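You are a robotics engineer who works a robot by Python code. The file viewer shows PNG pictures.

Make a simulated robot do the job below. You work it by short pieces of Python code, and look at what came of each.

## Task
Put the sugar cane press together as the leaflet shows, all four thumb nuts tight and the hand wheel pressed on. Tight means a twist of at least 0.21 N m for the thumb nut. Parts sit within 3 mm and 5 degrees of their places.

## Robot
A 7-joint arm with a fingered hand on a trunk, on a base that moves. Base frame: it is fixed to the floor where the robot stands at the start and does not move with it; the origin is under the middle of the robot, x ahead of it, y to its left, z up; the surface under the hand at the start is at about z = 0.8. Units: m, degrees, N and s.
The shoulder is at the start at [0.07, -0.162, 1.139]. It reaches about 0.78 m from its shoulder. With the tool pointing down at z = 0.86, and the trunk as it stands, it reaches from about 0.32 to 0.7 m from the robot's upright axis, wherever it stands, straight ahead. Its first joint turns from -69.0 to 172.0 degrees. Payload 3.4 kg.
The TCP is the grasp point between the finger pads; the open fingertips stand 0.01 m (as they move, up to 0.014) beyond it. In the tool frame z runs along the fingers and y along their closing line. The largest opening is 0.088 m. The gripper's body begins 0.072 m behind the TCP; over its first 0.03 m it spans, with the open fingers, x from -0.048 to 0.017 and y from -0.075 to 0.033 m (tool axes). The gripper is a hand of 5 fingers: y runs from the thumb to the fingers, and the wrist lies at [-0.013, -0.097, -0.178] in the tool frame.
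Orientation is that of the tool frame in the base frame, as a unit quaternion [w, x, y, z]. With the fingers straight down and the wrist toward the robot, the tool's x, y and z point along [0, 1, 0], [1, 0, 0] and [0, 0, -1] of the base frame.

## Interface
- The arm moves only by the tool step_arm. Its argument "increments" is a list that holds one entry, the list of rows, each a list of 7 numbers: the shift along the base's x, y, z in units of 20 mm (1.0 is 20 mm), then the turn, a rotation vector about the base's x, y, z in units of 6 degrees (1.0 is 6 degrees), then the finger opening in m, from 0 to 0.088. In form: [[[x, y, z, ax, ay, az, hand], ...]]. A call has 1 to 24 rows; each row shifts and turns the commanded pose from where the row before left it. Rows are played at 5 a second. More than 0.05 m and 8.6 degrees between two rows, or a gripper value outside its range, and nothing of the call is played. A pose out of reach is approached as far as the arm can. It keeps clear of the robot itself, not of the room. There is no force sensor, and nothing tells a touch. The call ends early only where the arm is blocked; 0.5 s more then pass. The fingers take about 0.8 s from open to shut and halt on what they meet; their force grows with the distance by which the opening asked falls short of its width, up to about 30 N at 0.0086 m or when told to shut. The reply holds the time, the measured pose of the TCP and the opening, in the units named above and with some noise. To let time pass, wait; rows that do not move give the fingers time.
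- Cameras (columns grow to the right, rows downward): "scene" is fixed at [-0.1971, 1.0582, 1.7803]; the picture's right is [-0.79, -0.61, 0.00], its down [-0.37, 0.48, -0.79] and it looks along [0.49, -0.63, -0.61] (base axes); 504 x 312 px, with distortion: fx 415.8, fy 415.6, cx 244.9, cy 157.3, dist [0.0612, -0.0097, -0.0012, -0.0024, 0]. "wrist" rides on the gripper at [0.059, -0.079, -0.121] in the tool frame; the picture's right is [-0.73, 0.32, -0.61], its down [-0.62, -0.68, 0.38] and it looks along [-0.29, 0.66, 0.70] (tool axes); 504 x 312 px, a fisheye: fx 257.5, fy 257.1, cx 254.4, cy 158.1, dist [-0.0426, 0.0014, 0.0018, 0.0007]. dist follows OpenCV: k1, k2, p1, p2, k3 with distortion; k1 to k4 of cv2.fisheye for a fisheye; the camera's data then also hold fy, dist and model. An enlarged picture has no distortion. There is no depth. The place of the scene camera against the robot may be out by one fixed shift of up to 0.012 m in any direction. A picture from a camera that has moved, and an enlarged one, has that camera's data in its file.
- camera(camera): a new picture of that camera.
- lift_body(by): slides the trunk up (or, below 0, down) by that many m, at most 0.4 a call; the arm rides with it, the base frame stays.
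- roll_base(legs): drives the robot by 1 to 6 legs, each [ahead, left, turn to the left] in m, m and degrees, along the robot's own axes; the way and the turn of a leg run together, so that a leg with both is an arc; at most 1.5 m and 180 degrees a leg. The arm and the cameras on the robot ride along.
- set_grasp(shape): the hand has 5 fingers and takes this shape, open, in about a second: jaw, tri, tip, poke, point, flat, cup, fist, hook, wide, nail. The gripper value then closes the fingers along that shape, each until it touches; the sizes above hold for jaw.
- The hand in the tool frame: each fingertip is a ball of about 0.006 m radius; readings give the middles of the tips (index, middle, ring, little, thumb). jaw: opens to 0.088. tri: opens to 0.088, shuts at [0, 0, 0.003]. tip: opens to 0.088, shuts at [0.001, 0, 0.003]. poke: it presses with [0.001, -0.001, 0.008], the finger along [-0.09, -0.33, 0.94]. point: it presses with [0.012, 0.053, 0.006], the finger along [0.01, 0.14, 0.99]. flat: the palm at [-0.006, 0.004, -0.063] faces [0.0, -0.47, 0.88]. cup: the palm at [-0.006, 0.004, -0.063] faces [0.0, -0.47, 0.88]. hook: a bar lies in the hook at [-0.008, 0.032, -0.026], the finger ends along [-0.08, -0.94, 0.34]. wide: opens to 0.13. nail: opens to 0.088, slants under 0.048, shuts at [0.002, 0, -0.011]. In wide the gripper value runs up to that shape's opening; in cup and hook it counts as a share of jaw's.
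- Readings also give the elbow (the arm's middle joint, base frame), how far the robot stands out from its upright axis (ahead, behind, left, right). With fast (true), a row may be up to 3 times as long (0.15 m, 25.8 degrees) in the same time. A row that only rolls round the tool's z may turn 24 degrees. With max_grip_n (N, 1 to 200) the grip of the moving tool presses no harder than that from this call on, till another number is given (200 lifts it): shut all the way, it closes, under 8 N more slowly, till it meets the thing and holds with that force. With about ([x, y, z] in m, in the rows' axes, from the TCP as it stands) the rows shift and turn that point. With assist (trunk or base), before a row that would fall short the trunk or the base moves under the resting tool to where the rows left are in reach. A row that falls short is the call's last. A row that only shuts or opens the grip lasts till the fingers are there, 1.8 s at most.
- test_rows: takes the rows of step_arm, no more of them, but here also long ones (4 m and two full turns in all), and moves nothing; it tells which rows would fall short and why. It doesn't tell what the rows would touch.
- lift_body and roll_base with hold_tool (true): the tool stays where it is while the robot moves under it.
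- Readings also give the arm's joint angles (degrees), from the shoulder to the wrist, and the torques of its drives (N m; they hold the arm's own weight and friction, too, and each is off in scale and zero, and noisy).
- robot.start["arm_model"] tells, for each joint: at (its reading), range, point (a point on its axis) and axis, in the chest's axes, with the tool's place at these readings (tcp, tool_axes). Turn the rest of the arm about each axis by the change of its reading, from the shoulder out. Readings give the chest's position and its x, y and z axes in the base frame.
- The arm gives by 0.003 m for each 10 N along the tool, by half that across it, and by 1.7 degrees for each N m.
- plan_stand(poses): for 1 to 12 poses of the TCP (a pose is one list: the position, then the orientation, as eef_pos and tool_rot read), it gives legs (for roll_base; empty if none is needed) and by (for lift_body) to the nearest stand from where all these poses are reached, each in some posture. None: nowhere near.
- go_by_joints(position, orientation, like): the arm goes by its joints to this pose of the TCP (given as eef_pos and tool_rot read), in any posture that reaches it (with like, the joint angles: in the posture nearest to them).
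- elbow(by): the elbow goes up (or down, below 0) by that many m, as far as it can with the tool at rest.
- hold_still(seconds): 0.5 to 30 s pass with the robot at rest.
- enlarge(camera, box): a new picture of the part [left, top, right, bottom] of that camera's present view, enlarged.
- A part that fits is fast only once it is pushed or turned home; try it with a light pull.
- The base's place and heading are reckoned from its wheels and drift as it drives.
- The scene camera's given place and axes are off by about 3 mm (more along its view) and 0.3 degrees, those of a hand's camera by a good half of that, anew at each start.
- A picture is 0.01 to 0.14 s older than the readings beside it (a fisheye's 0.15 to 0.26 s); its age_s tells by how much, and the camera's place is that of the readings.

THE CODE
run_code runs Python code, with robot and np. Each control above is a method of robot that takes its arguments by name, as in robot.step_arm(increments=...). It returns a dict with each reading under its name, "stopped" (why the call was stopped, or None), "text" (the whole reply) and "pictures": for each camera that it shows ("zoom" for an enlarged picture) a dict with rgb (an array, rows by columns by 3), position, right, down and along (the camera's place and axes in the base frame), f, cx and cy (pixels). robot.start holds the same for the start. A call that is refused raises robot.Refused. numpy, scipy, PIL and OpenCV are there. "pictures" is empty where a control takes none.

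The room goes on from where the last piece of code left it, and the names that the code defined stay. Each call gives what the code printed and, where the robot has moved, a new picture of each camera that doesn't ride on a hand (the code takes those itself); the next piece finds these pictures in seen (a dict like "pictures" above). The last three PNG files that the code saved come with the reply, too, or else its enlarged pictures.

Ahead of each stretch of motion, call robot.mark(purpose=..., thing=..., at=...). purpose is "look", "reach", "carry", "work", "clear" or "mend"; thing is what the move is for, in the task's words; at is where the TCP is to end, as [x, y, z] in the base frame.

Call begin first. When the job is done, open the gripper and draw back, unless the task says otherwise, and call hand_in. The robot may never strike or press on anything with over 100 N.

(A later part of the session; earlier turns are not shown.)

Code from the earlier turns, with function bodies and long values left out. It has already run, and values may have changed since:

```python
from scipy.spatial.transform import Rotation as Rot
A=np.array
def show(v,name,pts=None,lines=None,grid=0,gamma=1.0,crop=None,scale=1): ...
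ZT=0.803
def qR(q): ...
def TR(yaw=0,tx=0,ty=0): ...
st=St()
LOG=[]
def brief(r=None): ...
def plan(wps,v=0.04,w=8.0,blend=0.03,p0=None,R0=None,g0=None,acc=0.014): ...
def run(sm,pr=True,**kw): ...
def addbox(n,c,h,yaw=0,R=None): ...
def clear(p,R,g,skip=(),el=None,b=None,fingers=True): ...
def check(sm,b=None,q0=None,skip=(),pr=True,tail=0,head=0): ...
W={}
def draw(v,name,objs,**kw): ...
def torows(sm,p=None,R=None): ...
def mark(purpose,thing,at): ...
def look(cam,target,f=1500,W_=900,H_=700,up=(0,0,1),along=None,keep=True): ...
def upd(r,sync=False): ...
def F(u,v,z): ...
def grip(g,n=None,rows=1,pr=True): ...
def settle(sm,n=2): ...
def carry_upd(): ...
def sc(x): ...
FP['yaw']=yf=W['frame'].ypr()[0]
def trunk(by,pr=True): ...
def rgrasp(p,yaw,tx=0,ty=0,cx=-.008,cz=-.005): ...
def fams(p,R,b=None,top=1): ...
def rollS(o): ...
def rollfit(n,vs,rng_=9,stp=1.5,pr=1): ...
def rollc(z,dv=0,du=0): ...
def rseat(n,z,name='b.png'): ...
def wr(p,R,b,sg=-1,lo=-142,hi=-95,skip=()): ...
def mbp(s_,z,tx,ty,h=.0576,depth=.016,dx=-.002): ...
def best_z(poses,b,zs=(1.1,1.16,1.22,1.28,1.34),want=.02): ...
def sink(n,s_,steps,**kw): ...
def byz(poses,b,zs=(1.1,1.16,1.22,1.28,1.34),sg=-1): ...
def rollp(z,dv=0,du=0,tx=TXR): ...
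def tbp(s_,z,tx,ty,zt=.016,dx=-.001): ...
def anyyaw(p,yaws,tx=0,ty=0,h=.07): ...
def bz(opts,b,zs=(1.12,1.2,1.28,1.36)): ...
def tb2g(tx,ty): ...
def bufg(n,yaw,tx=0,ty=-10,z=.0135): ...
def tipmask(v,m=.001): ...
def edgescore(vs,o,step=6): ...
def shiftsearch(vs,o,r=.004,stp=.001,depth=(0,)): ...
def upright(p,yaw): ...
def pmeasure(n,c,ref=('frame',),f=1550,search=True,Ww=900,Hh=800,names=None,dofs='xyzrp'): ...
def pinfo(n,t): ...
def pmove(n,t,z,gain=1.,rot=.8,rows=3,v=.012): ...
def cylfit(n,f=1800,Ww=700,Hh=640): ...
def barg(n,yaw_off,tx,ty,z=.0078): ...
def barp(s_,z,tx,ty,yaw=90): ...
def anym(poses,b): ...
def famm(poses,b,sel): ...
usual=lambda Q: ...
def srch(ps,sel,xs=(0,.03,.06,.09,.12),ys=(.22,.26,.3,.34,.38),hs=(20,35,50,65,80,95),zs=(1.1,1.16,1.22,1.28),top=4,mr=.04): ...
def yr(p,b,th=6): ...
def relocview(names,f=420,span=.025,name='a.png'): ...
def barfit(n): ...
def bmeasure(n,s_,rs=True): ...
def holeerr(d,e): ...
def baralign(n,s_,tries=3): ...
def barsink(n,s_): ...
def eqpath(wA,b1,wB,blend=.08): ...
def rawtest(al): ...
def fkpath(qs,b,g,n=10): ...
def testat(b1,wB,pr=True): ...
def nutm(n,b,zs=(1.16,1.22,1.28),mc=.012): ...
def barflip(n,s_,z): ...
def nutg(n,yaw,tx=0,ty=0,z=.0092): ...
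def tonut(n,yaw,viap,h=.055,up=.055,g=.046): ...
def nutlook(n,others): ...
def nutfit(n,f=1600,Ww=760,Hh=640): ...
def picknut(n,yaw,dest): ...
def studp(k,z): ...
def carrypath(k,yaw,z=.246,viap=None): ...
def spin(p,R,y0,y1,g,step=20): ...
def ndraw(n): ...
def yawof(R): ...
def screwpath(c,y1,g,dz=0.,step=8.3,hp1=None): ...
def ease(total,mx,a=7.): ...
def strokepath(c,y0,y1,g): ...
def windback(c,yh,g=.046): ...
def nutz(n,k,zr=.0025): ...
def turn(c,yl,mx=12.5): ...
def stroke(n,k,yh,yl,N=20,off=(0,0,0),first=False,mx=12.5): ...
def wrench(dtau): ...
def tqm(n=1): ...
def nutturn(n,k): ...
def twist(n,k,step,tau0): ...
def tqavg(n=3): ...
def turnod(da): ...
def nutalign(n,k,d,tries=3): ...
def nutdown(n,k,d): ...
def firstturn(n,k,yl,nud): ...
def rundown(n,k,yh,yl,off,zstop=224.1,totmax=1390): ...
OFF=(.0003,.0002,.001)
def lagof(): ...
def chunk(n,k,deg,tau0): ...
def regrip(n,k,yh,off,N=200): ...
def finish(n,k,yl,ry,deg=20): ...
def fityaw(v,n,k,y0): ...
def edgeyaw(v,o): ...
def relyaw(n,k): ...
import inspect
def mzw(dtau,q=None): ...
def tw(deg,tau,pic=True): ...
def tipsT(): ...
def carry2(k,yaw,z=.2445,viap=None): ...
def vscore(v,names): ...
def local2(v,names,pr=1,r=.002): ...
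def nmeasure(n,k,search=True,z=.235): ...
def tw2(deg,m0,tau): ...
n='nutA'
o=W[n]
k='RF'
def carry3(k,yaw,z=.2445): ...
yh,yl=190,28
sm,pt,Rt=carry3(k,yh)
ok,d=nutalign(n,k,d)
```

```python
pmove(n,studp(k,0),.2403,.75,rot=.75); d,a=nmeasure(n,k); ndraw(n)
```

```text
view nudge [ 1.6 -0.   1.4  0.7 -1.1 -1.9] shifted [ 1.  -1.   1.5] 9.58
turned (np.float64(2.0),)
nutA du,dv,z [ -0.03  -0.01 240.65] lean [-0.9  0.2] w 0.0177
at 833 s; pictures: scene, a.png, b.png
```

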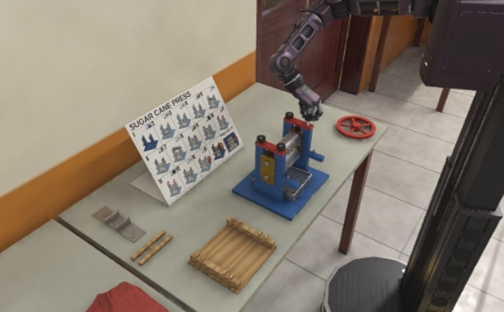

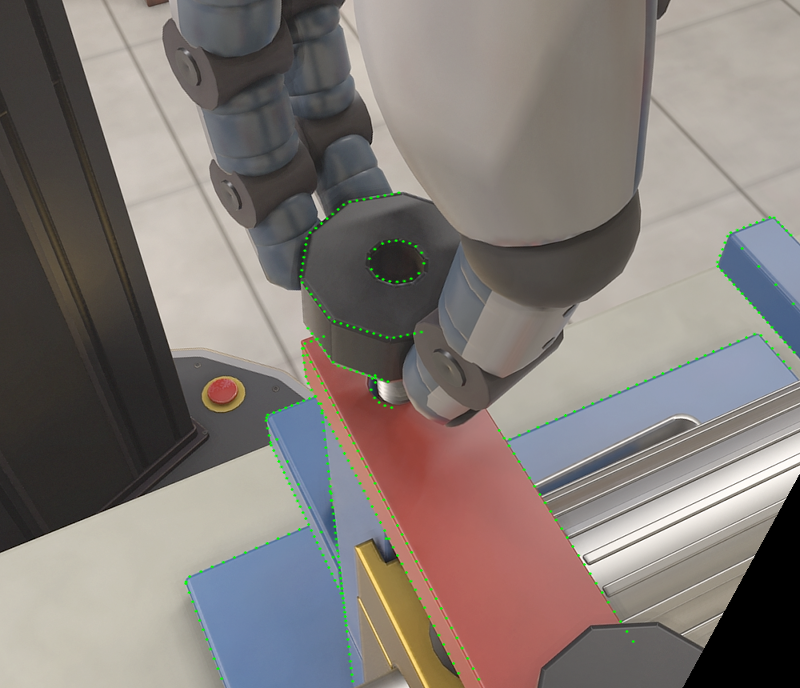

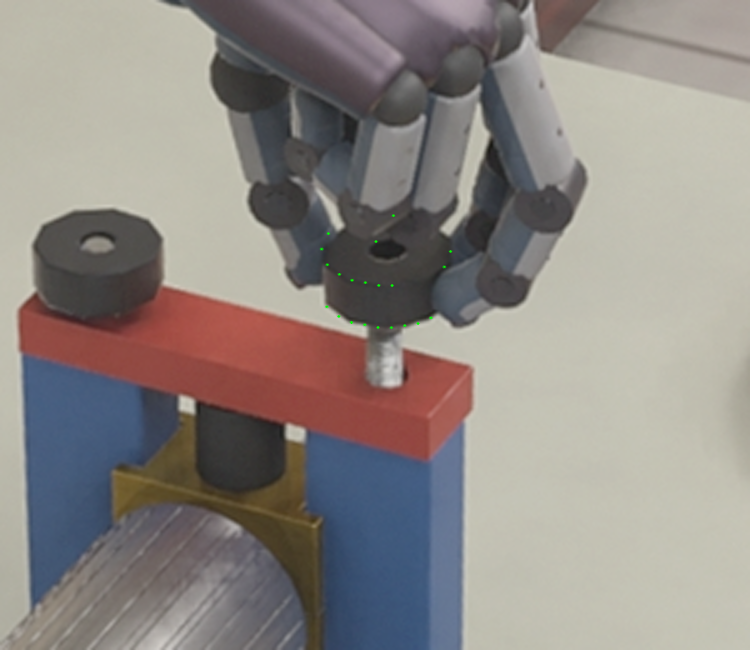

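```python
ok=nutdown(n,k,d); print(ok); ndraw(n)
```

```text
view nudge [-0.5 -1.4  0.2  1.1 -5.3 -0.8] shifted [-2.  2.  0.] 9.7
turned (np.float64(0.0),)
nutA du,dv,z [  0.57  -0.04 232.82] lean [-1.5  1.5] w 0.0196
view nudge [ 1.   0.1  1.6 -0.4 -4.  -0.2] shifted [ 2. -2.  0.] 9.74
turned (np.float64(2.0),)
nutA du,dv,z [  0.51  -0.06 229.49] lean [-1.7  1.1] w 0.0194
True
at 836 s; pictures: scene, a.png, b.png
```

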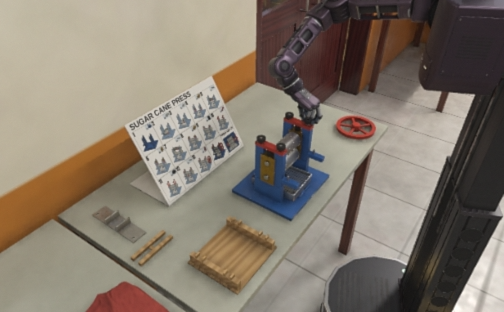

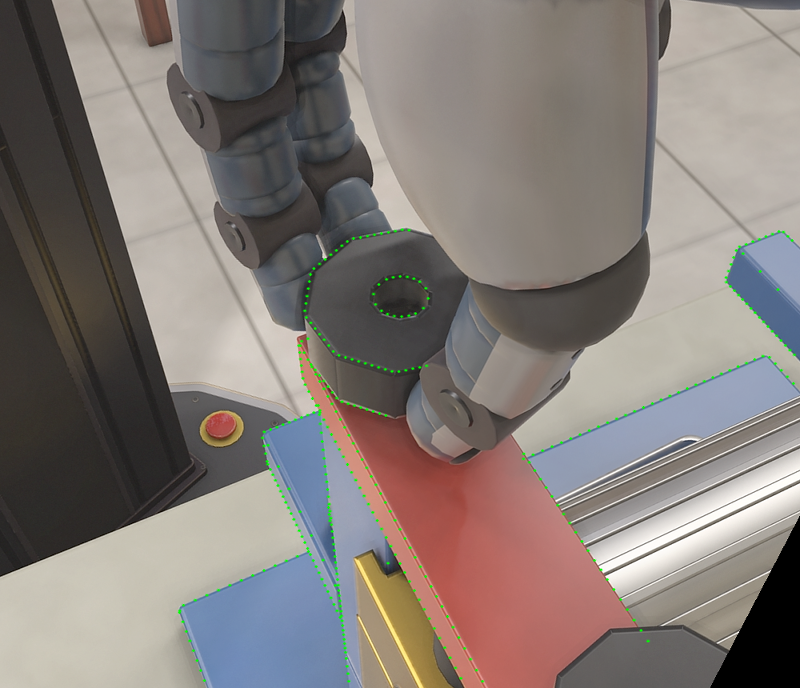

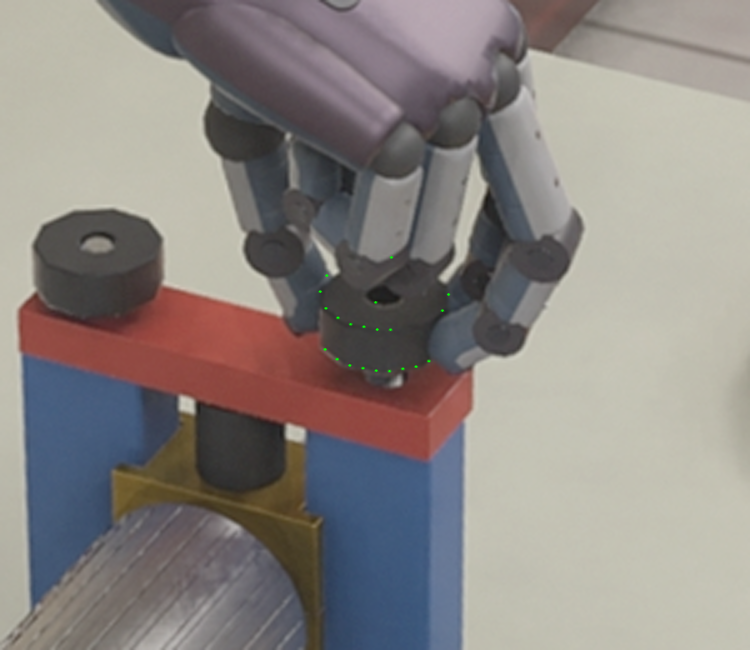

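```python
z=firstturn(n,k,yl,(.0005,-.0001)); print(z); draw(st.s,'b.png',[o],scale=3,step=5,gamma=.7)
v=look('wrist',studp(k,.232),f=1100,W_=700,H_=560,keep=False); show(v,'a.png',gamma=.7)
```

```text
t 840.6 z 228.15 w 0.0181 dp [0.4 1.6 0.3] q [57.0, 42.0, -95.0, 126.0, 16.0, -81.0, 89.0]
228.1531845075998
at 841 s; pictures: scene, b.png, a.png
```

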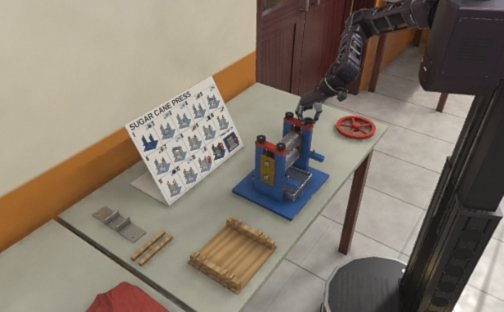

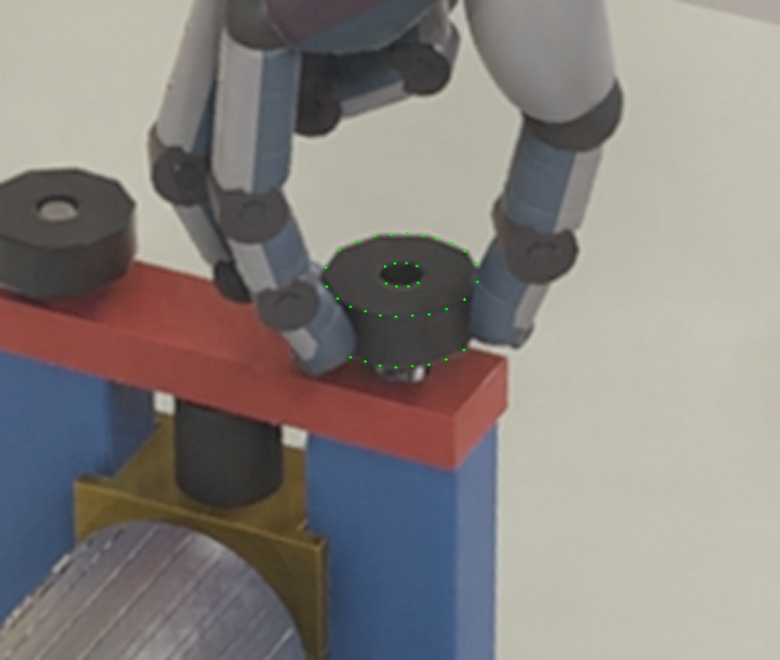

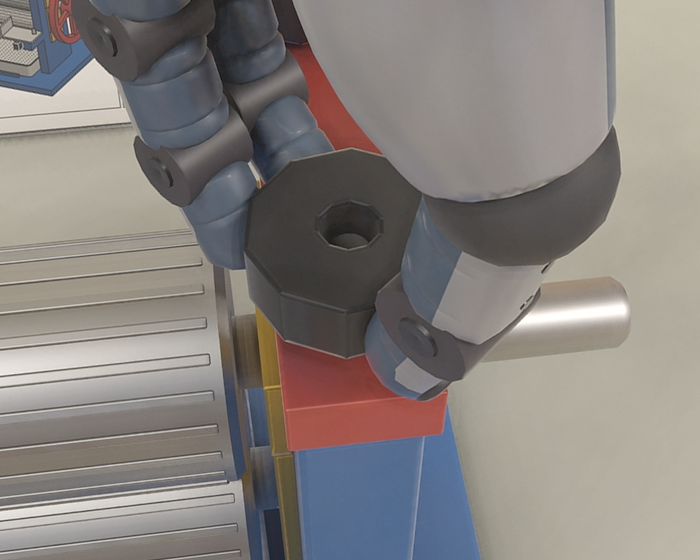

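```python
yh,yl=192,32
print(min((round(clear(studp(k,.2345),TR(y),.046,(n,'stud'+k,'BAR1','postRF'))[0],4),y) for y in range(30,195,10)))
for i in range(2):
    z,y=stroke(n,k,yh,yl,off=OFF); st.tot+=yh-yl
print(st.tot); draw(st.s,'b.png',[o],scale=2,step=5,gamma=.7)
```

```text
(0.0167, 30)
t 846.7 z 227.52 turn 0.0 tips z [7.1, 7.0, 6.5] [7.2, 8.0, 9.4] w 0.0463 0.0203 dp [-0.8 -1.7 -1.2] dyaw -69.70 tq [-1.35, -0.14, 0.41] q [106.0, -81.0, 173.0] trunk 1.428
t 853.3 z 227.20 turn 20.1 tips z [8.6, 8.6, 9.6] [7.6, 7.8, 8.9] w 0.0461 0.0197 dp [ 0.5  0.2 -0.9] dyaw -71.50 tq [-0.95, -0.4, 0.33] q [107.0, -82.0, 173.0] trunk 1.411
481.9042260568549
at 853 s; pictures: scene, b.png
```

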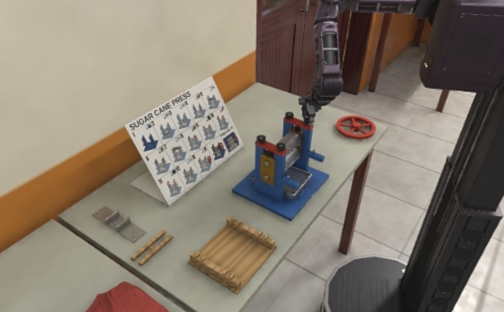

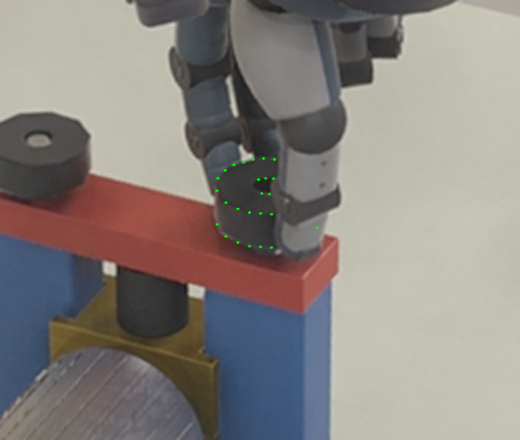

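```python
print(st.r['text'][:900]); print(yawof(st.mR),yawof(st.R),st.q,st.el,st.mp-st.p, Rot.from_matrix(st.mR@TR(yawof(st.mR)).T).as_rotvec(degrees=True))
v=look('wrist',studp(k,.232),f=1100,W_=700,H_=560,keep=False); show(v,'a.png',gamma=.7)
```

```text
time_s: 853.3
eef_pos: [0.3599, 0.0184, 1.0392]
tool_rot: [0.002, 0.894, 0.448, -0.009]
gripper_width: 0.0197
shape: tri
fingertips: [[0.0064, 0.0161, 0.003], [-0.0089, 0.0138, 0.0031], [-0.0212, -0.0041, -0.0548], [-0.0312, -0.0051, -0.0588], [-0.0008, -0.0169, 0.002]]
joint angles: [93.1, 5.4, -136.9, 107.2, 72.1, -81.5, 172.9]
joint torques: [12.92, -0.51, 4.13, -2.21, -0.95, -0.4, 0.33]
elbow: [0.3831, -0.08, 1.4054]
out of reach, approached as far as the arm can: row 13 (row 13: joint 6, 7 at its end (1 is at the shoulder); short by 0.001 m and 12.0 degrees)
joints allow a turn about the tool's z of: [0.0, -130.0]
trunk travel left (down, up): [-0.896, 0.044]
robot x, y, heading: [-0.0371, -0.1014, 28.1]
stands out: [0.441, 0.261, 0.261, 0.261]
chest position: [-0.0347, -0.1082, 1.4105]
chest axes: [[0.8815, 0.4722, 0.0001], [-0.4722, 0.8815, 0.0011], [0.0004, -0.001, 1.0]]
-39.50141160475752 31.999999999999943 [  93.1    5.4 -136.9  107.2   72.1  -81.5  172.9] [ 0.3693 -0.0827  1.4054] [ 0.0005  0.0002 -0.0009] [-0.6597  0.7727  0.0015]
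at 853 s; pictures: a.png
```

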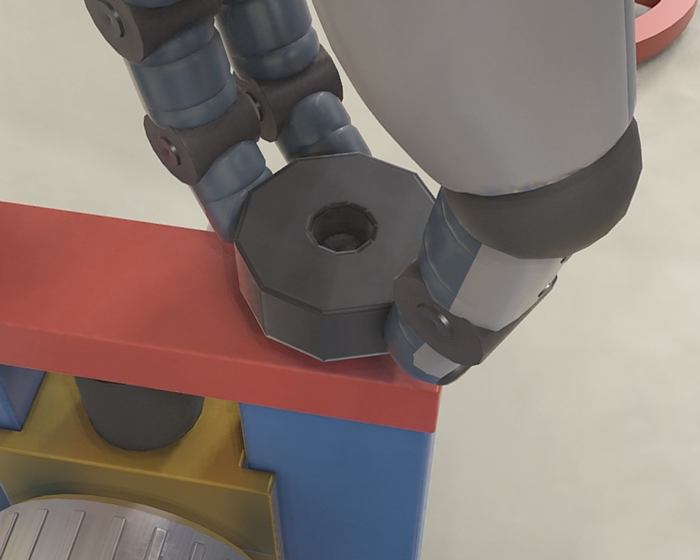

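```python
def run(sm,pr=True,**kw):
    k_=int(np.ceil(len(sm)/24)); n_=int(np.ceil(len(sm)/k_))
    for i in range(0,len(sm),n_):
        part=sm[i:i+n_]; r=robot.step_arm(increments=[torows(part)],**kw)
        st.p,st.R,st.g=part[-1][0].copy(),part[-1][1].copy(),part[-1][2]; upd(r)
        if r['stopped'] or np.linalg.norm(st.mp-st.p)>0.012 or 'out of reach' in r['text']:
            print('!!',r['stopped'],[l for l in r['text'].split('\n') if 'reach' in l or 'block' in l]); brief(); upd(r,sync=True); raise RuntimeError('stopped')
    if pr: brief()
    return r
upd(st.r,sync=True); print([ (l['time_s'],round(yawof(qR(l['tool_rot']))+st.od[2]),np.round(l['joint angles']).tolist()) for l in LOG[-6:]])
c=studp(k,.2385); y0=yawof(st.R)
for yt in (90,110,130,150,170,190):
    print(yt,rawtest([(c,TR(y0),.046)]+strokepath(c,y0,yt,.046))[:170])
```

```text
[(836.1, -169, [84.0, 20.0, -122.0, 76.0, 130.0, -77.0, -124.0]), (840.6, 29, [57.0, 42.0, -95.0, 126.0, 16.0, -81.0, 89.0]), (843.5, 104, [95.0, 34.0, -145.0, 106.0, 86.0, -2.0, -12.0]), (846.7, -38, [90.0, 6.0, -137.0, 106.0, 68.0, -81.0, 173.0]), (850.2, 103, [99.0, 33.0, -148.0, 109.0, 20.0, -2.0, 58.0]), (853.3, -40, [93.0, 5.0, -137.0, 107.0, 72.0, -82.0, 173.0])]
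90 every row is in reach
110 every row is in reach
130 would fall short: row 9 (row 9: joint 3 at its end (1 is at the shoulder); short by 0.0 m and 6.0 degrees; another posture of the arm reaches the last pose; with assist t
150 would fall short: row 9 (row 9: joint 3 at its end (1 is at the shoulder); short by 0.0 m and 6.0 degrees; another posture of the arm reaches the last pose; with assist t
170 would fall short: row 9 (row 9: joint 3 at its end (1 is at the shoulder); short by 0.0 m and 6.0 degrees; another posture of the arm reaches the last pose; with assist t
190 would fall short: row 9 (row 9: joint 3 at its end (1 is at the shoulder); short by 0.0 m and 6.0 degrees; another posture of the arm reaches the last pose; with assist t
at 853 s; pictures: scene
```

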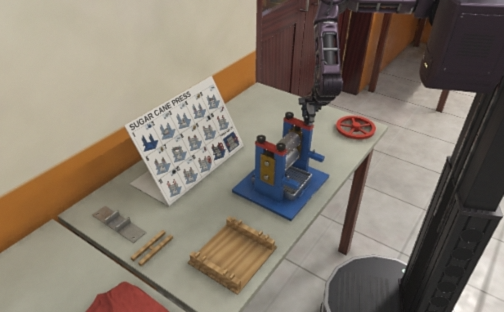

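```python
def rt(ys):
    t=robot.test_rows(increments=[torows([(c,TR(y),.046) for y in ys])])['text'].split('\n')[0]; return t[:330]
for yt,stp in ((190,10),(150,8.5),(130,7.5),(190,20),(190,40)):
    nn=int(np.ceil((yt-y0)/stp)); print(yt,stp,nn,rt(np.linspace(y0,yt,nn+1)[1:]))
for yh_,yl_ in((100,-30),(95,-30),(100,-25)):
    ys=list(y0+np.cumsum(ease(yh_-y0,22,8)))+list(np.linspace(yh_,yl_,7)[1:])+list(yl_+np.cumsum(ease(yh_-yl_,22,8))); print(yh_,yl_,len(ys),rt(ys[:24]))
for y in (-30,0,40,80,100,120,160): print(y); fams(c,TR(y))
```

```text
190 10 23 would fall short: row 15 (row 15: joint 3 at its end (1 is at the shoulder); short by 0.0 m and 9.0 degrees; another posture of the arm reaches the last pose; with assist the robot looks for a place from which the rows are in reach)
150 8.5 23 would fall short: row 18 (row 18: joint 3 at its end (1 is at the shoulder); short by 0.0 m and 8.0 degrees; another posture of the arm reaches the last pose; with assist the robot looks for a place from which the rows are in reach)
130 7.5 23 would fall short: row 20 (row 20: joint 3 at its end (1 is at the shoulder); short by 0.001 m and 7.0 degrees; another posture of the arm reaches the last pose; with assist the robot looks for a place from which the rows are in reach)
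190 20 12 would fall short: row 8 (row 8: joint 3 at its end (1 is at the shoulder); short by 0.001 m and 12.0 degrees; another posture of the arm reaches the last pose; with assist the robot looks for a place from which the rows are in reach)
190 40 6 would fall short: row 4 (row 4: joint 3 at its end (1 is at the shoulder); short by 0.0 m and 14.0 degrees; another posture of the arm reaches the last pose; with assist the robot looks for a place from which the rows are in reach)
100 -30 23 every row is in reach
95 -30 22 every row is in reach
100 -25 23 every row is in reach
-30
   1 [  95    5 -140  112   65  -78  171] [ 0.37 -0.08  1.42] q3 range -140.0 -140.0
   3 [  95    5 -140  112 -115   78   -9] [ 0.37 -0.08  1.42] q3 range -144.0 -140.0
0
   3 [  95   12 -144  121   40  -76  156] [ 0.38 -0.11  1.42] q3 range -144.0 -139.0
   3 [  95   12 -144  121 -140   76  -24] [ 0.38 -0.11  1.42] q3 range -144.0 -139.0
40
   18 [  80   39 -125  125   16  -63  101] [ 0.38 -0.26  1.35] q3 range -143.0 -42.0
   1 [  55   46  -94  125 -163   70 -103] [ 0.34 -0.31  1.27] q3 range -118.0 -77.0
80
   27 [ 44  51 -74 117  48 -47  12] [ 0.32 -0.34  1.26] q3 range -142.0 -21.0
   24 [  74   50 -112  117 -140   32 -143] [ 0.36 -0.31  1.34] q3 range -135.0 -21.0
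100
   35 [  73   49 -109  109   77  -28  -14] [ 0.36 -0.31  1.34] q3 range -145.0 -30.0
   19 [  34   45  -55  109 -111   58  153] [ 0.3  -0.33  1.23] q3 range -145.0 -30.0
120
   41 [  73   46 -106  101  104  -38  -55] [ 0.37 -0.29  1.34] q3 range -142.0 -42.0
   41 [  73   46 -106  101  -76   38  125] [ 0.37 -0.29  1.34] q3 range -142.0 -42.0
160
   23 [  85   30 -124   85  135  -55 -106] [ 0.39 -0.21  1.37] q3 range -142.0 -81.0
   23 [  85   30 -124   85  -45   55   74] [ 0.39 -0.21  1.37] q3 range -142.0 -81.0
at 853 s; pictures: scene
```

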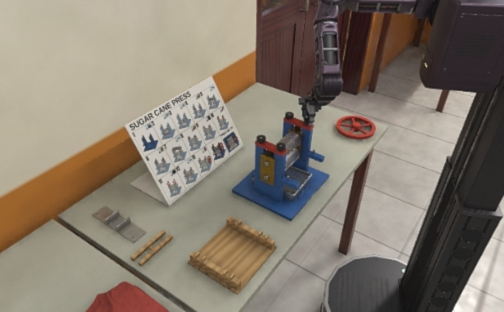

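```python
yh,yl=98,-26
print(min((round(clear(studp(k,.2345),TR(y),.046,(n,'stud'+k,'BAR1','postRF'))[0],4),y) for y in range(-40,100,10)))
st.tot=162+130+130
z,y=nutz(n,k); print(z)
for i in range(2):
    z,y=stroke(n,k,yh,yl,off=OFF); st.tot+=yh-yl
print(st.tot); draw(st.s,'b.png',[o],scale=2,step=5,gamma=.7)
```

```text
(0.0162, -10)
227.14577434700388
t 861.2 z 226.78 turn 32.1 tips z [7.4, 7.7, 9.0] [7.4, 7.0, 7.5] w 0.0174 0.0169 dp [ 0.2 -2.  -0.7] dyaw -0.18 tq [-1.53, -0.03, 0.4] q [113.0, -82.0, 168.0] trunk 1.413
t 868.9 z 226.43 turn 23.9 tips z [6.8, 8.3, 9.3] [7.8, 7.9, 9.0] w 0.0216 0.0181 dp [ 0.6 -1.7 -1. ] dyaw 0.07 tq [-1.18, 0.05, 0.36] q [111.0, -82.0, 167.0] trunk 1.424
670
at 869 s; pictures: scene, b.png
```

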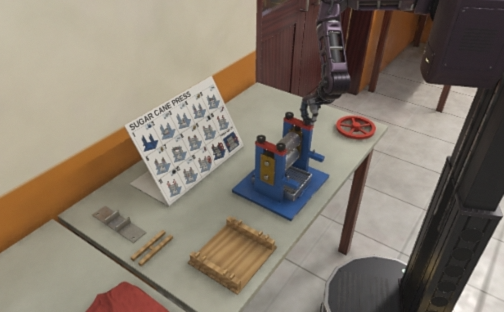

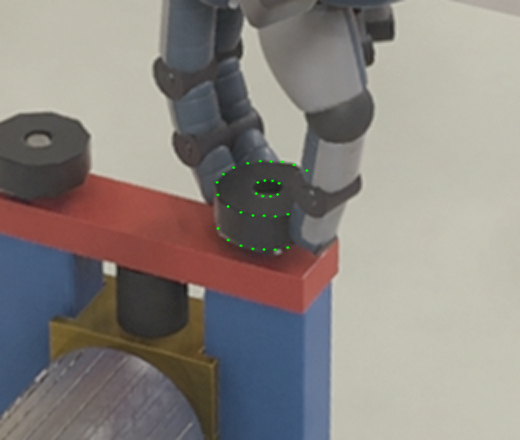

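```python
yl=-17
for i in range(7):
    z0=(o.p[2]-ZT)*1000
    if z0<223.45: break
    z,y=stroke(n,k,yh,yl,off=OFF); st.tot+=yh-yl
    if z0-z<.05 or st.r['gripper_width']<.012: print('CHECK'); break
ry=relyaw(n,k); ab=(ry+yawof(st.mR))%36; print(st.tot,'in hand',ry,'abs',ab,st.q10,'lag',lagof(),tqm()); draw(st.v,'a.png',[st.fit],gamma=.7,step=8)
```

```text
t 876.6 z 226.08 turn 23.9 tips z [7.9, 7.9, 9.2] [8.7, 7.9, 10.4] w 0.0187 0.0172 dp [2.1 0.9 0.5] dyaw 0.02 tq [-0.75, -0.1, 0.29] q [114.0, -82.0, 163.0] trunk 1.425
t 884.0 z 225.68 turn 23.9 tips z [7.7, 9.8, 9.4] [9.3, 11.1, 11.4] w 0.0218 0.0177 dp [ 1.7 -1.5  1.2] dyaw 0.29 tq [-1.15, -0.1, 0.37] q [114.0, -82.0, 163.0] trunk 1.426
t 892.1 z 225.06 turn 15.9 tips z [9.1, 9.0, 9.1] [7.3, 7.9, 9.1] w 0.022 0.0205 dp [ 2.  -0.2 -1.2] dyaw 0.33 tq [-0.86, -0.48, 0.3] q [117.0, -81.0, 163.0] trunk 1.406
t 900.3 z 224.75 turn 8.0 tips z [8.0, 8.8, 9.6] [6.8, 7.8, 7.9] w 0.0194 0.0184 dp [ 0.7 -2.1 -1.3] dyaw 0.15 tq [-1.38, 0.25, 0.42] q [116.0, -82.0, 163.0] trunk 1.413
t 909.0 z 224.28 turn 32.1 tips z [8.6, 9.0, 9.9] [9.2, 8.8, 9.0] w 0.0191 0.0191 dp [ 2.2  0.1 -0.2] dyaw 0.10 tq [-0.76, -0.47, 0.33] q [116.0, -82.0, 163.0] trunk 1.413
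t 916.6 z 223.87 turn 24.0 tips z [8.8, 8.4, 10.5] [7.1, 8.2, 9.5] w 0.0222 0.0178 dp [-0.4 -2.2 -0.7] dyaw 0.02 tq [-1.4, -0.07, 0.43] q [116.0, -82.0, 163.0] trunk 1.408
t 924.0 z 223.36 turn 23.8 tips z [6.6, 7.6, 8.6] [6.3, 8.2, 8.7] w 0.0198 0.0177 dp [ 0.8 -0.9 -1.3] dyaw 0.19 tq [-1.13, -0.28, 0.35] q [116.0, -82.0, 163.0] trunk 1.409
1475 in hand 30.451097958742277 abs 13.639540647623605 0.8480409355170708 lag 0.18844268888133797 [12.54 -1.65  5.44 -1.78 -1.13 -0.28  0.35]
at 924 s; pictures: scene, a.png
```

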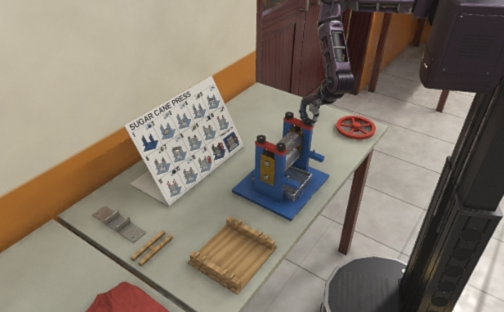

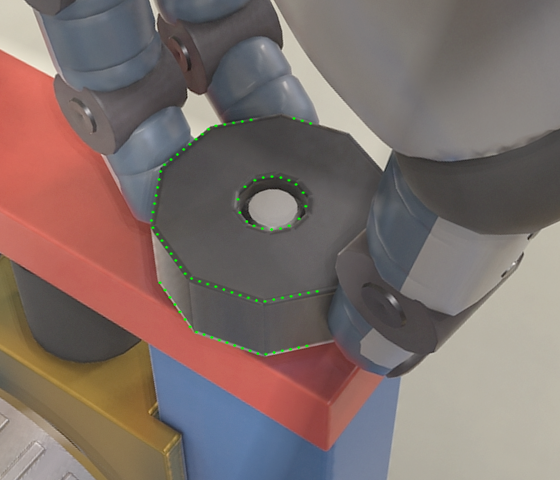

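```python
mark('work','thumb nut',st.p)
ry=regrip(n,k,98,(.0003,.0002,.0015),N=21); tau=tqm(); m0=mzw(tau)[0]; print(m0,tau,tipsT(),((st.mp-st.p)*1000).round(1))
for dg in (24,14,12,12):
    mz,ry2,l=tw2(dg,m0,tau)
    if mz<-.33 or st.r['gripper_width']<.0145 or (ry2-ry+9)%36-9>16: break
draw(st.v,'a.png',[st.fit],gamma=.7,step=8)
```

```text
gripped: nut in hand 25.7 w 0.0186 lag 0.13
-0.10435065473545777 [10.28 -1.87  4.94  0.66  0.07  0.82  0.23] [[8.3, 16.0, 2.5], [-9.0, 13.1, 3.3], [-0.9, -17.7, 1.6]] [ 4.4  2.  -0.3]
yaw 74 lag 0.43 twist -0.09 t7 0.36 in hand 0.1 (q 0.83) abs 2.5 w 0.0172 [[6.7, 15.1, 3.3], [-9.0, 12.0, 2.8], [-4.1, -18.1, 1.9]] dp [ 2.7  3.2 -0.5]
yaw 60 lag 0.35 twist -0.01 t7 0.31 in hand 32.6 (q 0.80) abs 20.9 w 0.0171 [[6.7, 15.1, 3.3], [-9.0, 12.0, 2.8], [-2.5, -17.9, 2.1]] dp [ 2.8  1.5 -0.9]
yaw 48 lag 0.39 twist -0.09 t7 0.38 in hand 30.8 (q 0.78) abs 7.2 w 0.0171 [[7.5, 16.9, 2.3], [-8.6, 12.0, 2.5], [-1.4, -17.4, 1.7]] dp [ 4.5 -2.2  0.4]
yaw 36 lag 0.27 twist -0.13 t7 0.47 in hand 31.5 (q 0.78) abs 31.8 w 0.0175 [[7.5, 16.9, 2.3], [-7.6, 13.5, 2.6], [-2.1, -18.3, 2.1]] dp [ 2.7  0.1 -0.1]
at 933 s; pictures: scene, a.png
```

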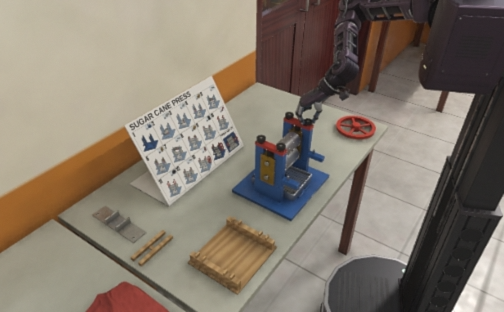

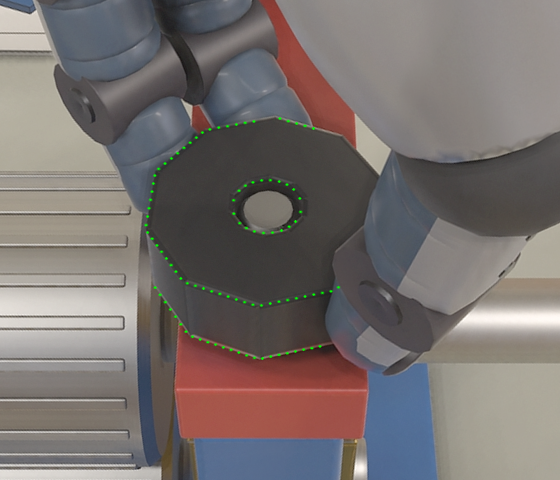

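```python
for dg in (12,12,10,9):
    mz,ry2,l=tw2(dg,m0,tau)
    if mz<-.38 or st.r['gripper_width']<.0145 or (ry2-31+9)%36-9>16: break
draw(st.v,'a.png',[st.fit],gamma=.7,step=8); print(tqm(),st.q)
```

```text
yaw 24 lag 0.21 twist -0.15 t7 0.45 in hand 33.8 (q 0.77) abs 22.0 w 0.0169 [[7.5, 16.9, 2.3], [-7.6, 13.5, 2.6], [-2.1, -18.3, 2.1]] dp [ 3.3  0.2 -1. ]
yaw 12 lag 0.32 twist -0.20 t7 0.48 in hand 4.6 (q 0.80) abs 16.9 w 0.0166 [[7.2, 15.7, 2.1], [-7.8, 13.0, 3.0], [-2.7, -17.2, 2.2]] dp [ 1.9 -1.1 -2. ]
yaw 2 lag 0.35 twist -0.26 t7 0.56 in hand 3.7 (q 0.85) abs 6.1 w 0.0162 [[7.2, 15.7, 2.1], [-7.8, 13.0, 3.0], [-1.7, -17.6, 2.0]] dp [ 1.8 -2.3  0.4]
yaw -7 lag 0.53 twist -0.32 t7 0.61 in hand 1.4 (q 0.85) abs 31.0 w 0.0161 [[7.2, 15.7, 2.1], [-7.8, 13.0, 3.0], [-1.4, -17.8, 2.4]] dp [ 1.1 -2.   0.8]
[12.04 -2.43  6.78 -1.42 -1.37  0.23  0.61] [  93.6   12.8 -138.5  120.5   45.7  -81.6  156.2]
at 936 s; pictures: scene, a.png
```

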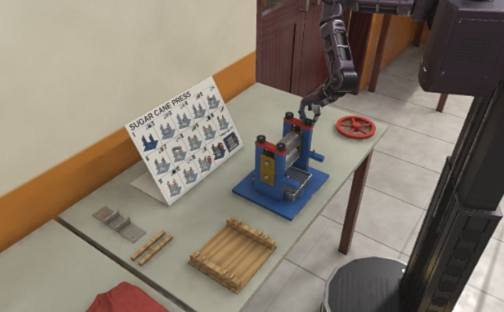

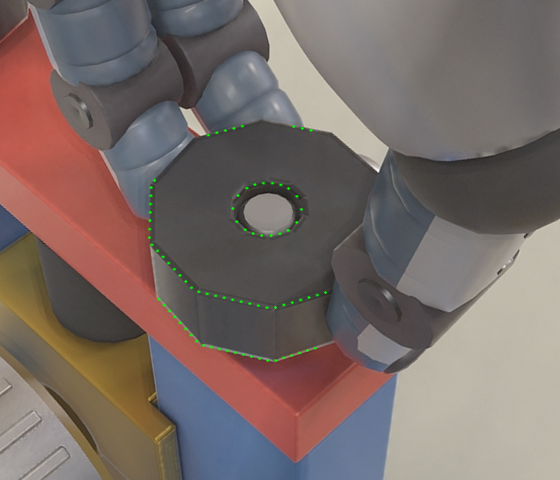

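```python
for dg in (9,9):
    mz,ry2,l=tw2(dg,m0,tau)
    if mz<-.42 or st.r['gripper_width']<.0145: break
upd(robot.hold_still(seconds=.5)); l0=lagof(); t0=tqm(); mark('clear','thumb nut',st.p+[0,0,.055]); grip(.046,pr=False); d=t0-tqm(); print('lag',l0,'->',lagof(), wrench(d), mzw(d)[0], t0,tqm())
print(nutz(n,k),st.tot,st.q.round()); draw(st.s,'b.png',[o],scale=2.5,step=5,gamma=.7)
```

```text
yaw -16 lag 0.69 twist -0.28 t7 0.56 in hand 2.6 (q 0.86) abs 23.2 w 0.0162 [[7.2, 15.7, 2.1], [-7.8, 13.0, 3.0], [-1.7, -18.0, 2.2]] dp [ 1.9 -1.6 -1. ]
yaw -25 lag 0.52 twist -0.32 t7 0.58 in hand 2.4 (q 0.84) abs 13.9 w 0.0171 [[5.9, 16.3, 3.2], [-7.1, 13.3, 4.6], [-0.7, -17.2, 1.2]] dp [-0.2 -1.9 -0.1]
lag 0.5192379230928736 -> 0.18909124119480225 (array([1.8737, 9.0095, 1.9407]), array([-0.1891,  0.1282, -0.3989])) -0.27922915127157144 [13.57 -1.61  6.25 -2.02 -1.49  0.28  0.63] [10.75  0.23  3.11 -0.28 -0.26 -0.25  0.19]
(np.float64(223.2713491201669), np.float64(23.828039000162455)) 1598 [  90.    8. -138.  111.   58.  -81.  167.]
at 940 s; pictures: scene, b.png
```

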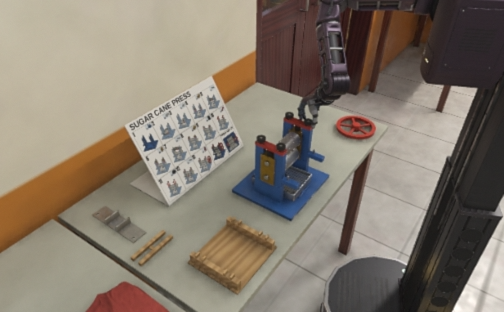

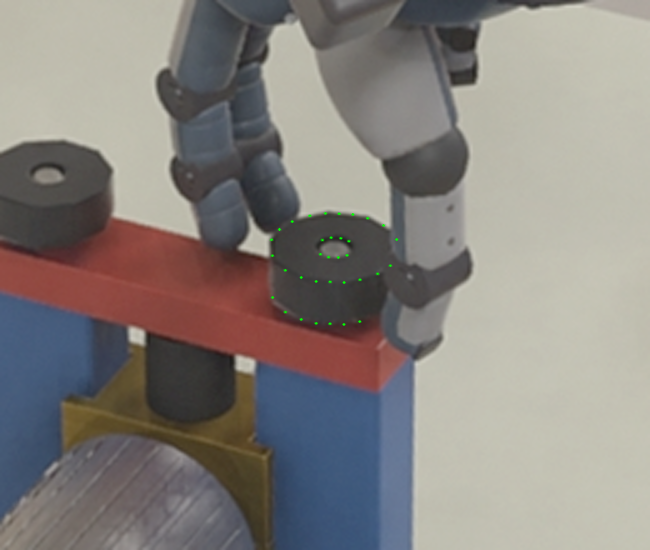

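```python
def logtw(t0,t1):
    out=[]
    for l in LOG:
        if t0<=l['time_s']<=t1:
            q=A(l['joint angles']); out.append('%.0f y%.0f w%.0f %.2f'%(l['time_s'],yawof(qR(l['tool_rot']))+st.od[2],l['gripper_width']*1000,mzw(A(l['joint torques']),q)[0]))
    return ' | '.join(out)
print('A',logtw(853,941)); print('D',logtw(745,809)); 
ts=[l['time_s'] for l in LOG if l['shape']=='tri']; print(min(ts),len(ts))
```

```text
A 853 y-40 w20 -0.18 | 858 y98 w17 -0.16 | 861 y-26 w17 -0.17 | 866 y98 w22 -0.21 | 869 y-26 w18 -0.19 | 874 y98 w19 -0.17 | 877 y-17 w17 -0.18 | 881 y98 w22 -0.08 | 884 y-17 w18 -0.20 | 889 y98 w22 -0.11 | 892 y-17 w20 -0.16 | 898 y98 w19 -0.11 | 900 y-17 w18 -0.22 | 906 y98 w19 -0.14 | 909 y-17 w19 -0.22 | 914 y98 w22 -0.04 | 917 y-17 w18 -0.22 | 921 y98 w20 -0.15 | 924 y-17 w18 -0.17 | 929 y98 w19 -0.10 | 930 y74 w17 -0.20 | 931 y60 w17 -0.12 | 932 y48 w17 -0.20 | 933 y36 w18 -0.24 | 933 y24 w17 -0.25 | 934 y12 w17 -0.31 | 935 y2 w16 -0.36 | 936 y-6 w16 -0.42 | 936 y-15 w16 -0.38 | 937 y-24 w17 -0.42 | 938 y-24 w17 -0.43 | 940 y-25 w46 -0.15
D 745 y161 w19 -0.17 | 749 y-1 w20 -0.16 | 754 y160 w19 -0.16 | 758 y-2 w18 -0.08 | 763 y161 w20 -0.14 | 767 y-2 w18 -0.12 | 773 y160 w20 -0.17 | 776 y-1 w17 -0.18 | 782 y161 w20 -0.14 | 785 y-1 w19 -0.12 | 791 y161 w22 -0.19 | 794 y-1 w19 -0.17 | 800 y125 w22 -0.21 | 801 y113 w20 -0.35 | 801 y101 w20 -0.27 | 802 y89 w20 -0.42 | 803 y80 w20 -0.45 | 804 y71 w20 -0.47 | 804 y62 w20 -0.47 | 805 y53 w20 -0.49 | 806 y44 w20 -0.55 | 806 y36 w20 -0.55 | 807 y36 w20 -0.56 | 808 y36 w46 -0.11
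0.9 428
at 940 s; pictures: none, as the robot has not moved
```

```python
tt=[l['time_s'] for l in LOG]
print('B/C',logtw(520,695))
```

```text
B/C 523 y-25 w18 -0.17 | 528 y145 w25 -0.10 | 532 y-25 w20 -0.30 | 538 y145 w19 -0.18 | 541 y-25 w4 -0.22 | 543 y-25 w46 -0.11 | 546 y40 w46 -0.04 | 548 y40 w16 0.01 | 549 y40 w16 -0.08 | 549 y35 w16 -0.22 | 550 y30 w14 -0.15 | 551 y26 w15 -0.41 | 552 y26 w15 -0.39 | 552 y26 w15 -0.40 | 553 y26 w15 -0.46 | 553 y20 w15 -0.49 | 554 y20 w15 -0.50 | 554 y20 w15 -0.50 | 556 y19 w46 -0.13 | 556 y19 w46 -0.12 | 557 y19 w46 -0.10 | 562 y80 w46 -0.30 | 563 y80 w46 -0.22 | 565 y80 w21 -0.66 | 566 y80 w20 -0.09 | 566 y80 w20 -0.19 | 572 y162 w22 -0.18 | 573 y162 w22 -0.13 | 573 y162 w22 -0.22 | 574 y162 w22 -0.15 | 575 y162 w22 -0.12 | 575 y162 w21 -0.15 | 580 y-15 w20 -0.20 | 586 y160 w20 -0.13 | 590 y-15 w19 -0.07 | 595 y160 w18 -0.20 | 599 y-15 w18 -0.11 | 604 y160 w22 -0.16 | 608 y-15 w20 -0.10 | 614 y160 w23 -0.13 | 617 y-15 w20 -0.15 | 623 y161 w19 -0.11 | 626 y-15 w19 -0.18 | 632 y161 w19 -0.20 | 636 y-15 w18 -0.09 | 642 y160 w16 -0.21 | 644 y60 w14 -0.08 | 646 y36 w15 -0.13 | 651 y151 w23 -0.20 | 652 y127 w22 -0.11 | 653 y102 w21 -0.11 | 654 y79 w20 -0.06 | 655 y54 w20 -0.09 | 656 y31 w21 -0.13 | 657 y18 w21 -0.17 | 658 y7 w19 -0.18 | 659 y-13 w19 -0.27 | 664 y111 w19 -0.19 | 665 y96 w17 -0.24 | 666 y96 w17 -0.24 | 666 y89 w17 -0.39 | 667 y82 w17 -0.38 | 669 y82 w46 -0.11 | 669 y82 w46 -0.14 | 670 y82 w46 -0.14 | 670 y82 w46 -0.14 | 671 y82 w46 -0.15 | 673 y82 w19 -0.15 | 674 y73 w19 -0.23 | 674 y66 w19 -0.23 | 676 y66 w46 -0.12 | 678 y57 w17 -0.10 | 679 y53 w15 -0.22 | 680 y48 w14 -0.14 | 681 y48 w14 -0.21 | 683 y48 w47 -0.10 | 683 y48 w47 -0.11 | 686 y59 w18 -0.19 | 687 y55 w18 -0.16 | 688 y49 w18 -0.25 | 689 y45 w18 -0.33 | 690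 y40 w18 -0.38 | 691 y34 w17 -0.48 | 691 y28 w17 -0.57 | 692 y22 w17 -0.55 | 694 y22 w46 -0.15
at 940 s; pictures: none, as the robot has not moved
```

```python
mark('work','thumb nut',st.p); m0=-.15
ry=regrip(n,k,42,(.0015,-.0003,.0015),N=22); print(mzw(tqm())[0],tipsT(),((st.mp-st.p)*1000).round(1))
for dg in (12,10,10,10):
    mz,ry2,l=tw2(dg,m0,tau)
    if mz<-.40 or st.r['gripper_width']<.0145 or (ry2-ry+9)%36-9>18: break
draw(st.v,'a.png',[st.fit],gamma=.7,step=8)
```

```text
gripped: nut in hand 8.3 w 0.0199 lag 0.29
-0.12994473667148268 [[7.3, 14.4, 2.6], [-9.3, 15.5, 2.8], [-0.3, -18.3, 1.4]] [ 2.   2.4 -0.7]
yaw 30 lag 0.52 twist -0.04 t7 0.16 in hand 19.7 (q 0.82) abs 14.2 w 0.0179 [[8.5, 13.5, 2.5], [-10.4, 14.9, 3.2], [-3.0, -18.6, 2.0]] dp [ 0.9  2.4 -2.7]
yaw 20 lag 0.60 twist -0.18 t7 0.25 in hand 28.7 (q 0.83) abs 13.3 w 0.0167 [[8.6, 13.5, 3.5], [-10.4, 14.9, 3.2], [-5.8, -17.2, 2.4]] dp [ 1.7  3.2 -0.9]
at 945 s; pictures: scene, a.png
```

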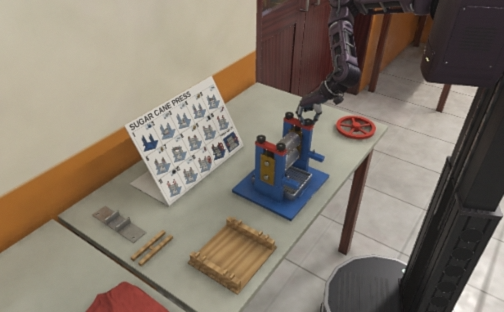

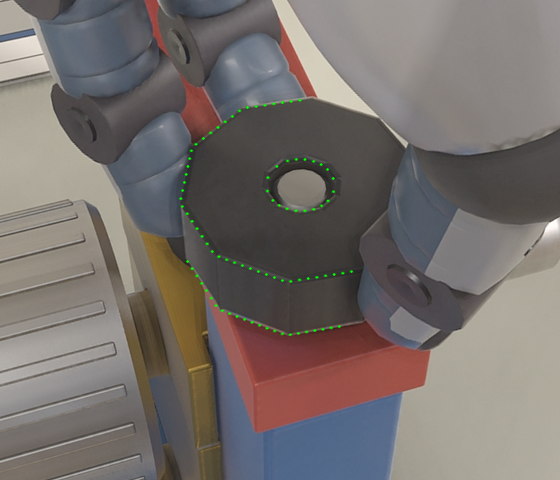

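```python
def offs(): 
    d=(studp(k,0)-st.mp); d[2]=0; return (d@st.mR)[:2]*1000
print('nut in tool',offs().round(1))
p1=st.p+A([.0005,-.0042,0]); run(settle([(p1,st.R,0.)],1),pr=False); print('nut in tool',offs().round(1),tipsT(),'twist %.2f'%(mzw(tqm())[0]-m0),'in hand %.1f'%relyaw(n,k))
for dg in (8,8):
    mz,ry2,l=tw2(dg,m0,tau); print('   nut in tool',offs().round(1))
    if mz<-.40 or st.r['gripper_width']<.0145 or tipsT()[2][0]<-6: break
draw(st.v,'a.png',[st.fit],gamma=.7,step=8)
```

```text
nut in tool [-3.2 -1.4]
nut in tool [ 2.9 -1. ] [[7.4, 15.2, 2.9], [-9.5, 11.0, 0.6], [1.8, -18.4, 2.4]] twist -0.19 in hand 21.7
yaw 12 lag 0.76 twist -0.26 t7 0.42 in hand 27.2 (q 0.81) abs 4.0 w 0.0174 [[5.3, 15.5, 3.7], [-6.9, 12.9, 2.1], [-0.3, -18.7, 2.0]] dp [ 2.5  1.1 -0. ]
   nut in tool [ 3.1 -0.9]
yaw 4 lag 0.50 twist -0.24 t7 0.31 in hand 1.6 (q 0.84) abs 6.1 w 0.0174 [[4.7, 15.5, 2.6], [-6.9, 12.9, 2.1], [-2.8, -16.3, 1.9]] dp [ 2.5  0.4 -0.2]
   nut in tool [ 3.6 -1.2]
at 947 s; pictures: scene, a.png
```

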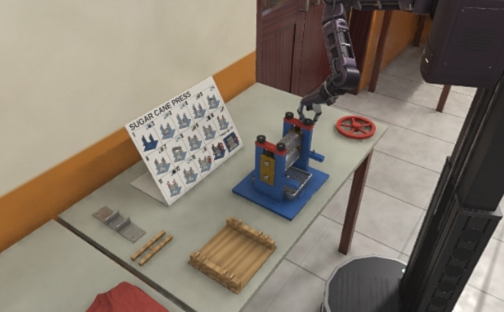

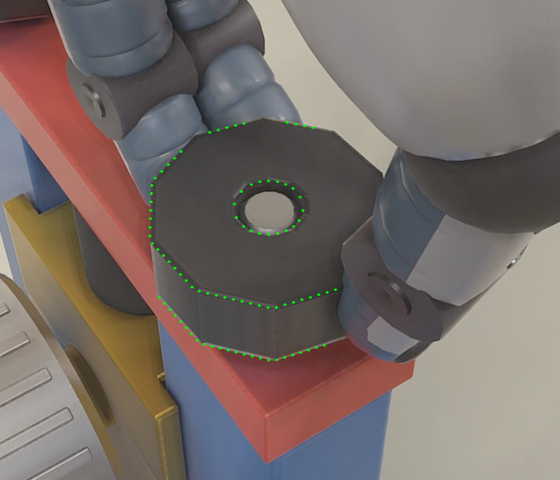

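```python
for dg in (8,8,8):
    mz,ry2,l=tw2(dg,m0,tau); print('   nut in tool',offs().round(1))
    if mz<-.38 or st.r['gripper_width']<.0145 or tipsT()[2][0]<-6: break
draw(st.v,'a.png',[st.fit],gamma=.7,step=8)
```

```text
yaw -4 lag 0.72 twist -0.28 t7 0.32 in hand 4.2 (q 0.87) abs 1.0 w 0.0173 [[4.6, 15.2, 3.3], [-6.9, 12.9, 2.1], [-4.7, -17.8, 1.3]] dp [ 2.8  2.2 -2.5]
   nut in tool [ 1.6 -1.9]
yaw -12 lag 0.66 twist -0.40 t7 0.49 in hand 4.7 (q 0.81) abs 29.4 w 0.0173 [[4.6, 15.2, 3.3], [-8.8, 12.7, 2.2], [-4.7, -17.8, 1.3]] dp [ 2.6  1.4 -1.1]
   nut in tool [ 2.2 -2. ]
at 949 s; pictures: scene, a.png
```

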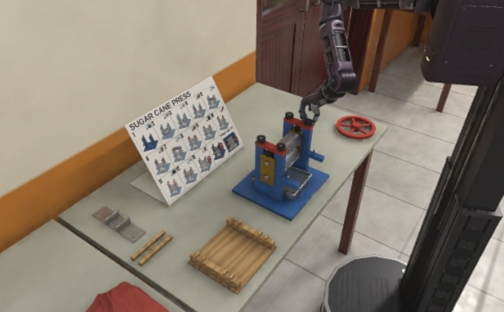

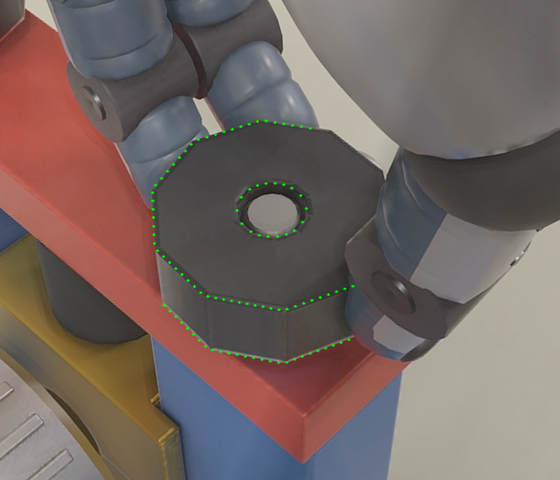

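```python
mz,ry2,l=tw2(7,m0,tau)
l0=lagof(); t0=tqm(); mark('clear','thumb nut',st.p+[0,0,.055]); grip(.046,pr=False); d=t0-tqm(); print('lag',l0,'->',lagof(), wrench(d), mzw(d)[0])
print(nutz(n,k),st.tot,st.q.round()); addbox('nutA',studp('RF',.231),[.014,.014,.007],yf)
s=look('scene',F(0,0,.14),f=2000,W_=800,H_=640,keep=False); show(s,'a.png',gamma=.8)
print(W['FT'],W['FT'].s if hasattr(W['FT'],'s') else None)
```

```text
yaw -19 lag 0.95 twist -0.33 t7 0.40 in hand 5.8 (q 0.86) abs 23.7 w 0.0172 [[4.6, 15.2, 3.3], [-8.8, 12.7, 2.2], [-4.7, -17.8, 1.3]] dp [ 2.1  1.5 -0.7]
lag 0.9463205147521023 -> 0.3304733897984704 (array([-0.2647,  0.3113,  0.3912]), array([-0.3743, -0.1241, -0.548 ])) -0.35692015698778745
(np.float64(223.18996133175483), np.float64(31.85193693570642)) 1659 [  89.    9. -140.  113.   52.  -81.  164.]
p=[0.6844 0.5773 0.8013] ypr=[1.36 0.   0.  ] {'a': np.float64(0.09823176124078423), 'b': np.float64(0.026127119984667782), 't': np.float64(0.003505972538453438), 'ha': np.float64(0.08528040698972238), 'hb': np.float64(0.014111221882901535), 'w': np.float64(0.026034776893150032), 'h': np.float64(0.025172247886046058), 'wt': np.float64(0.0017859194747546297), 'hr': np.float64(0.00512768078732937)}
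at 951 s; pictures: scene, a.png
```

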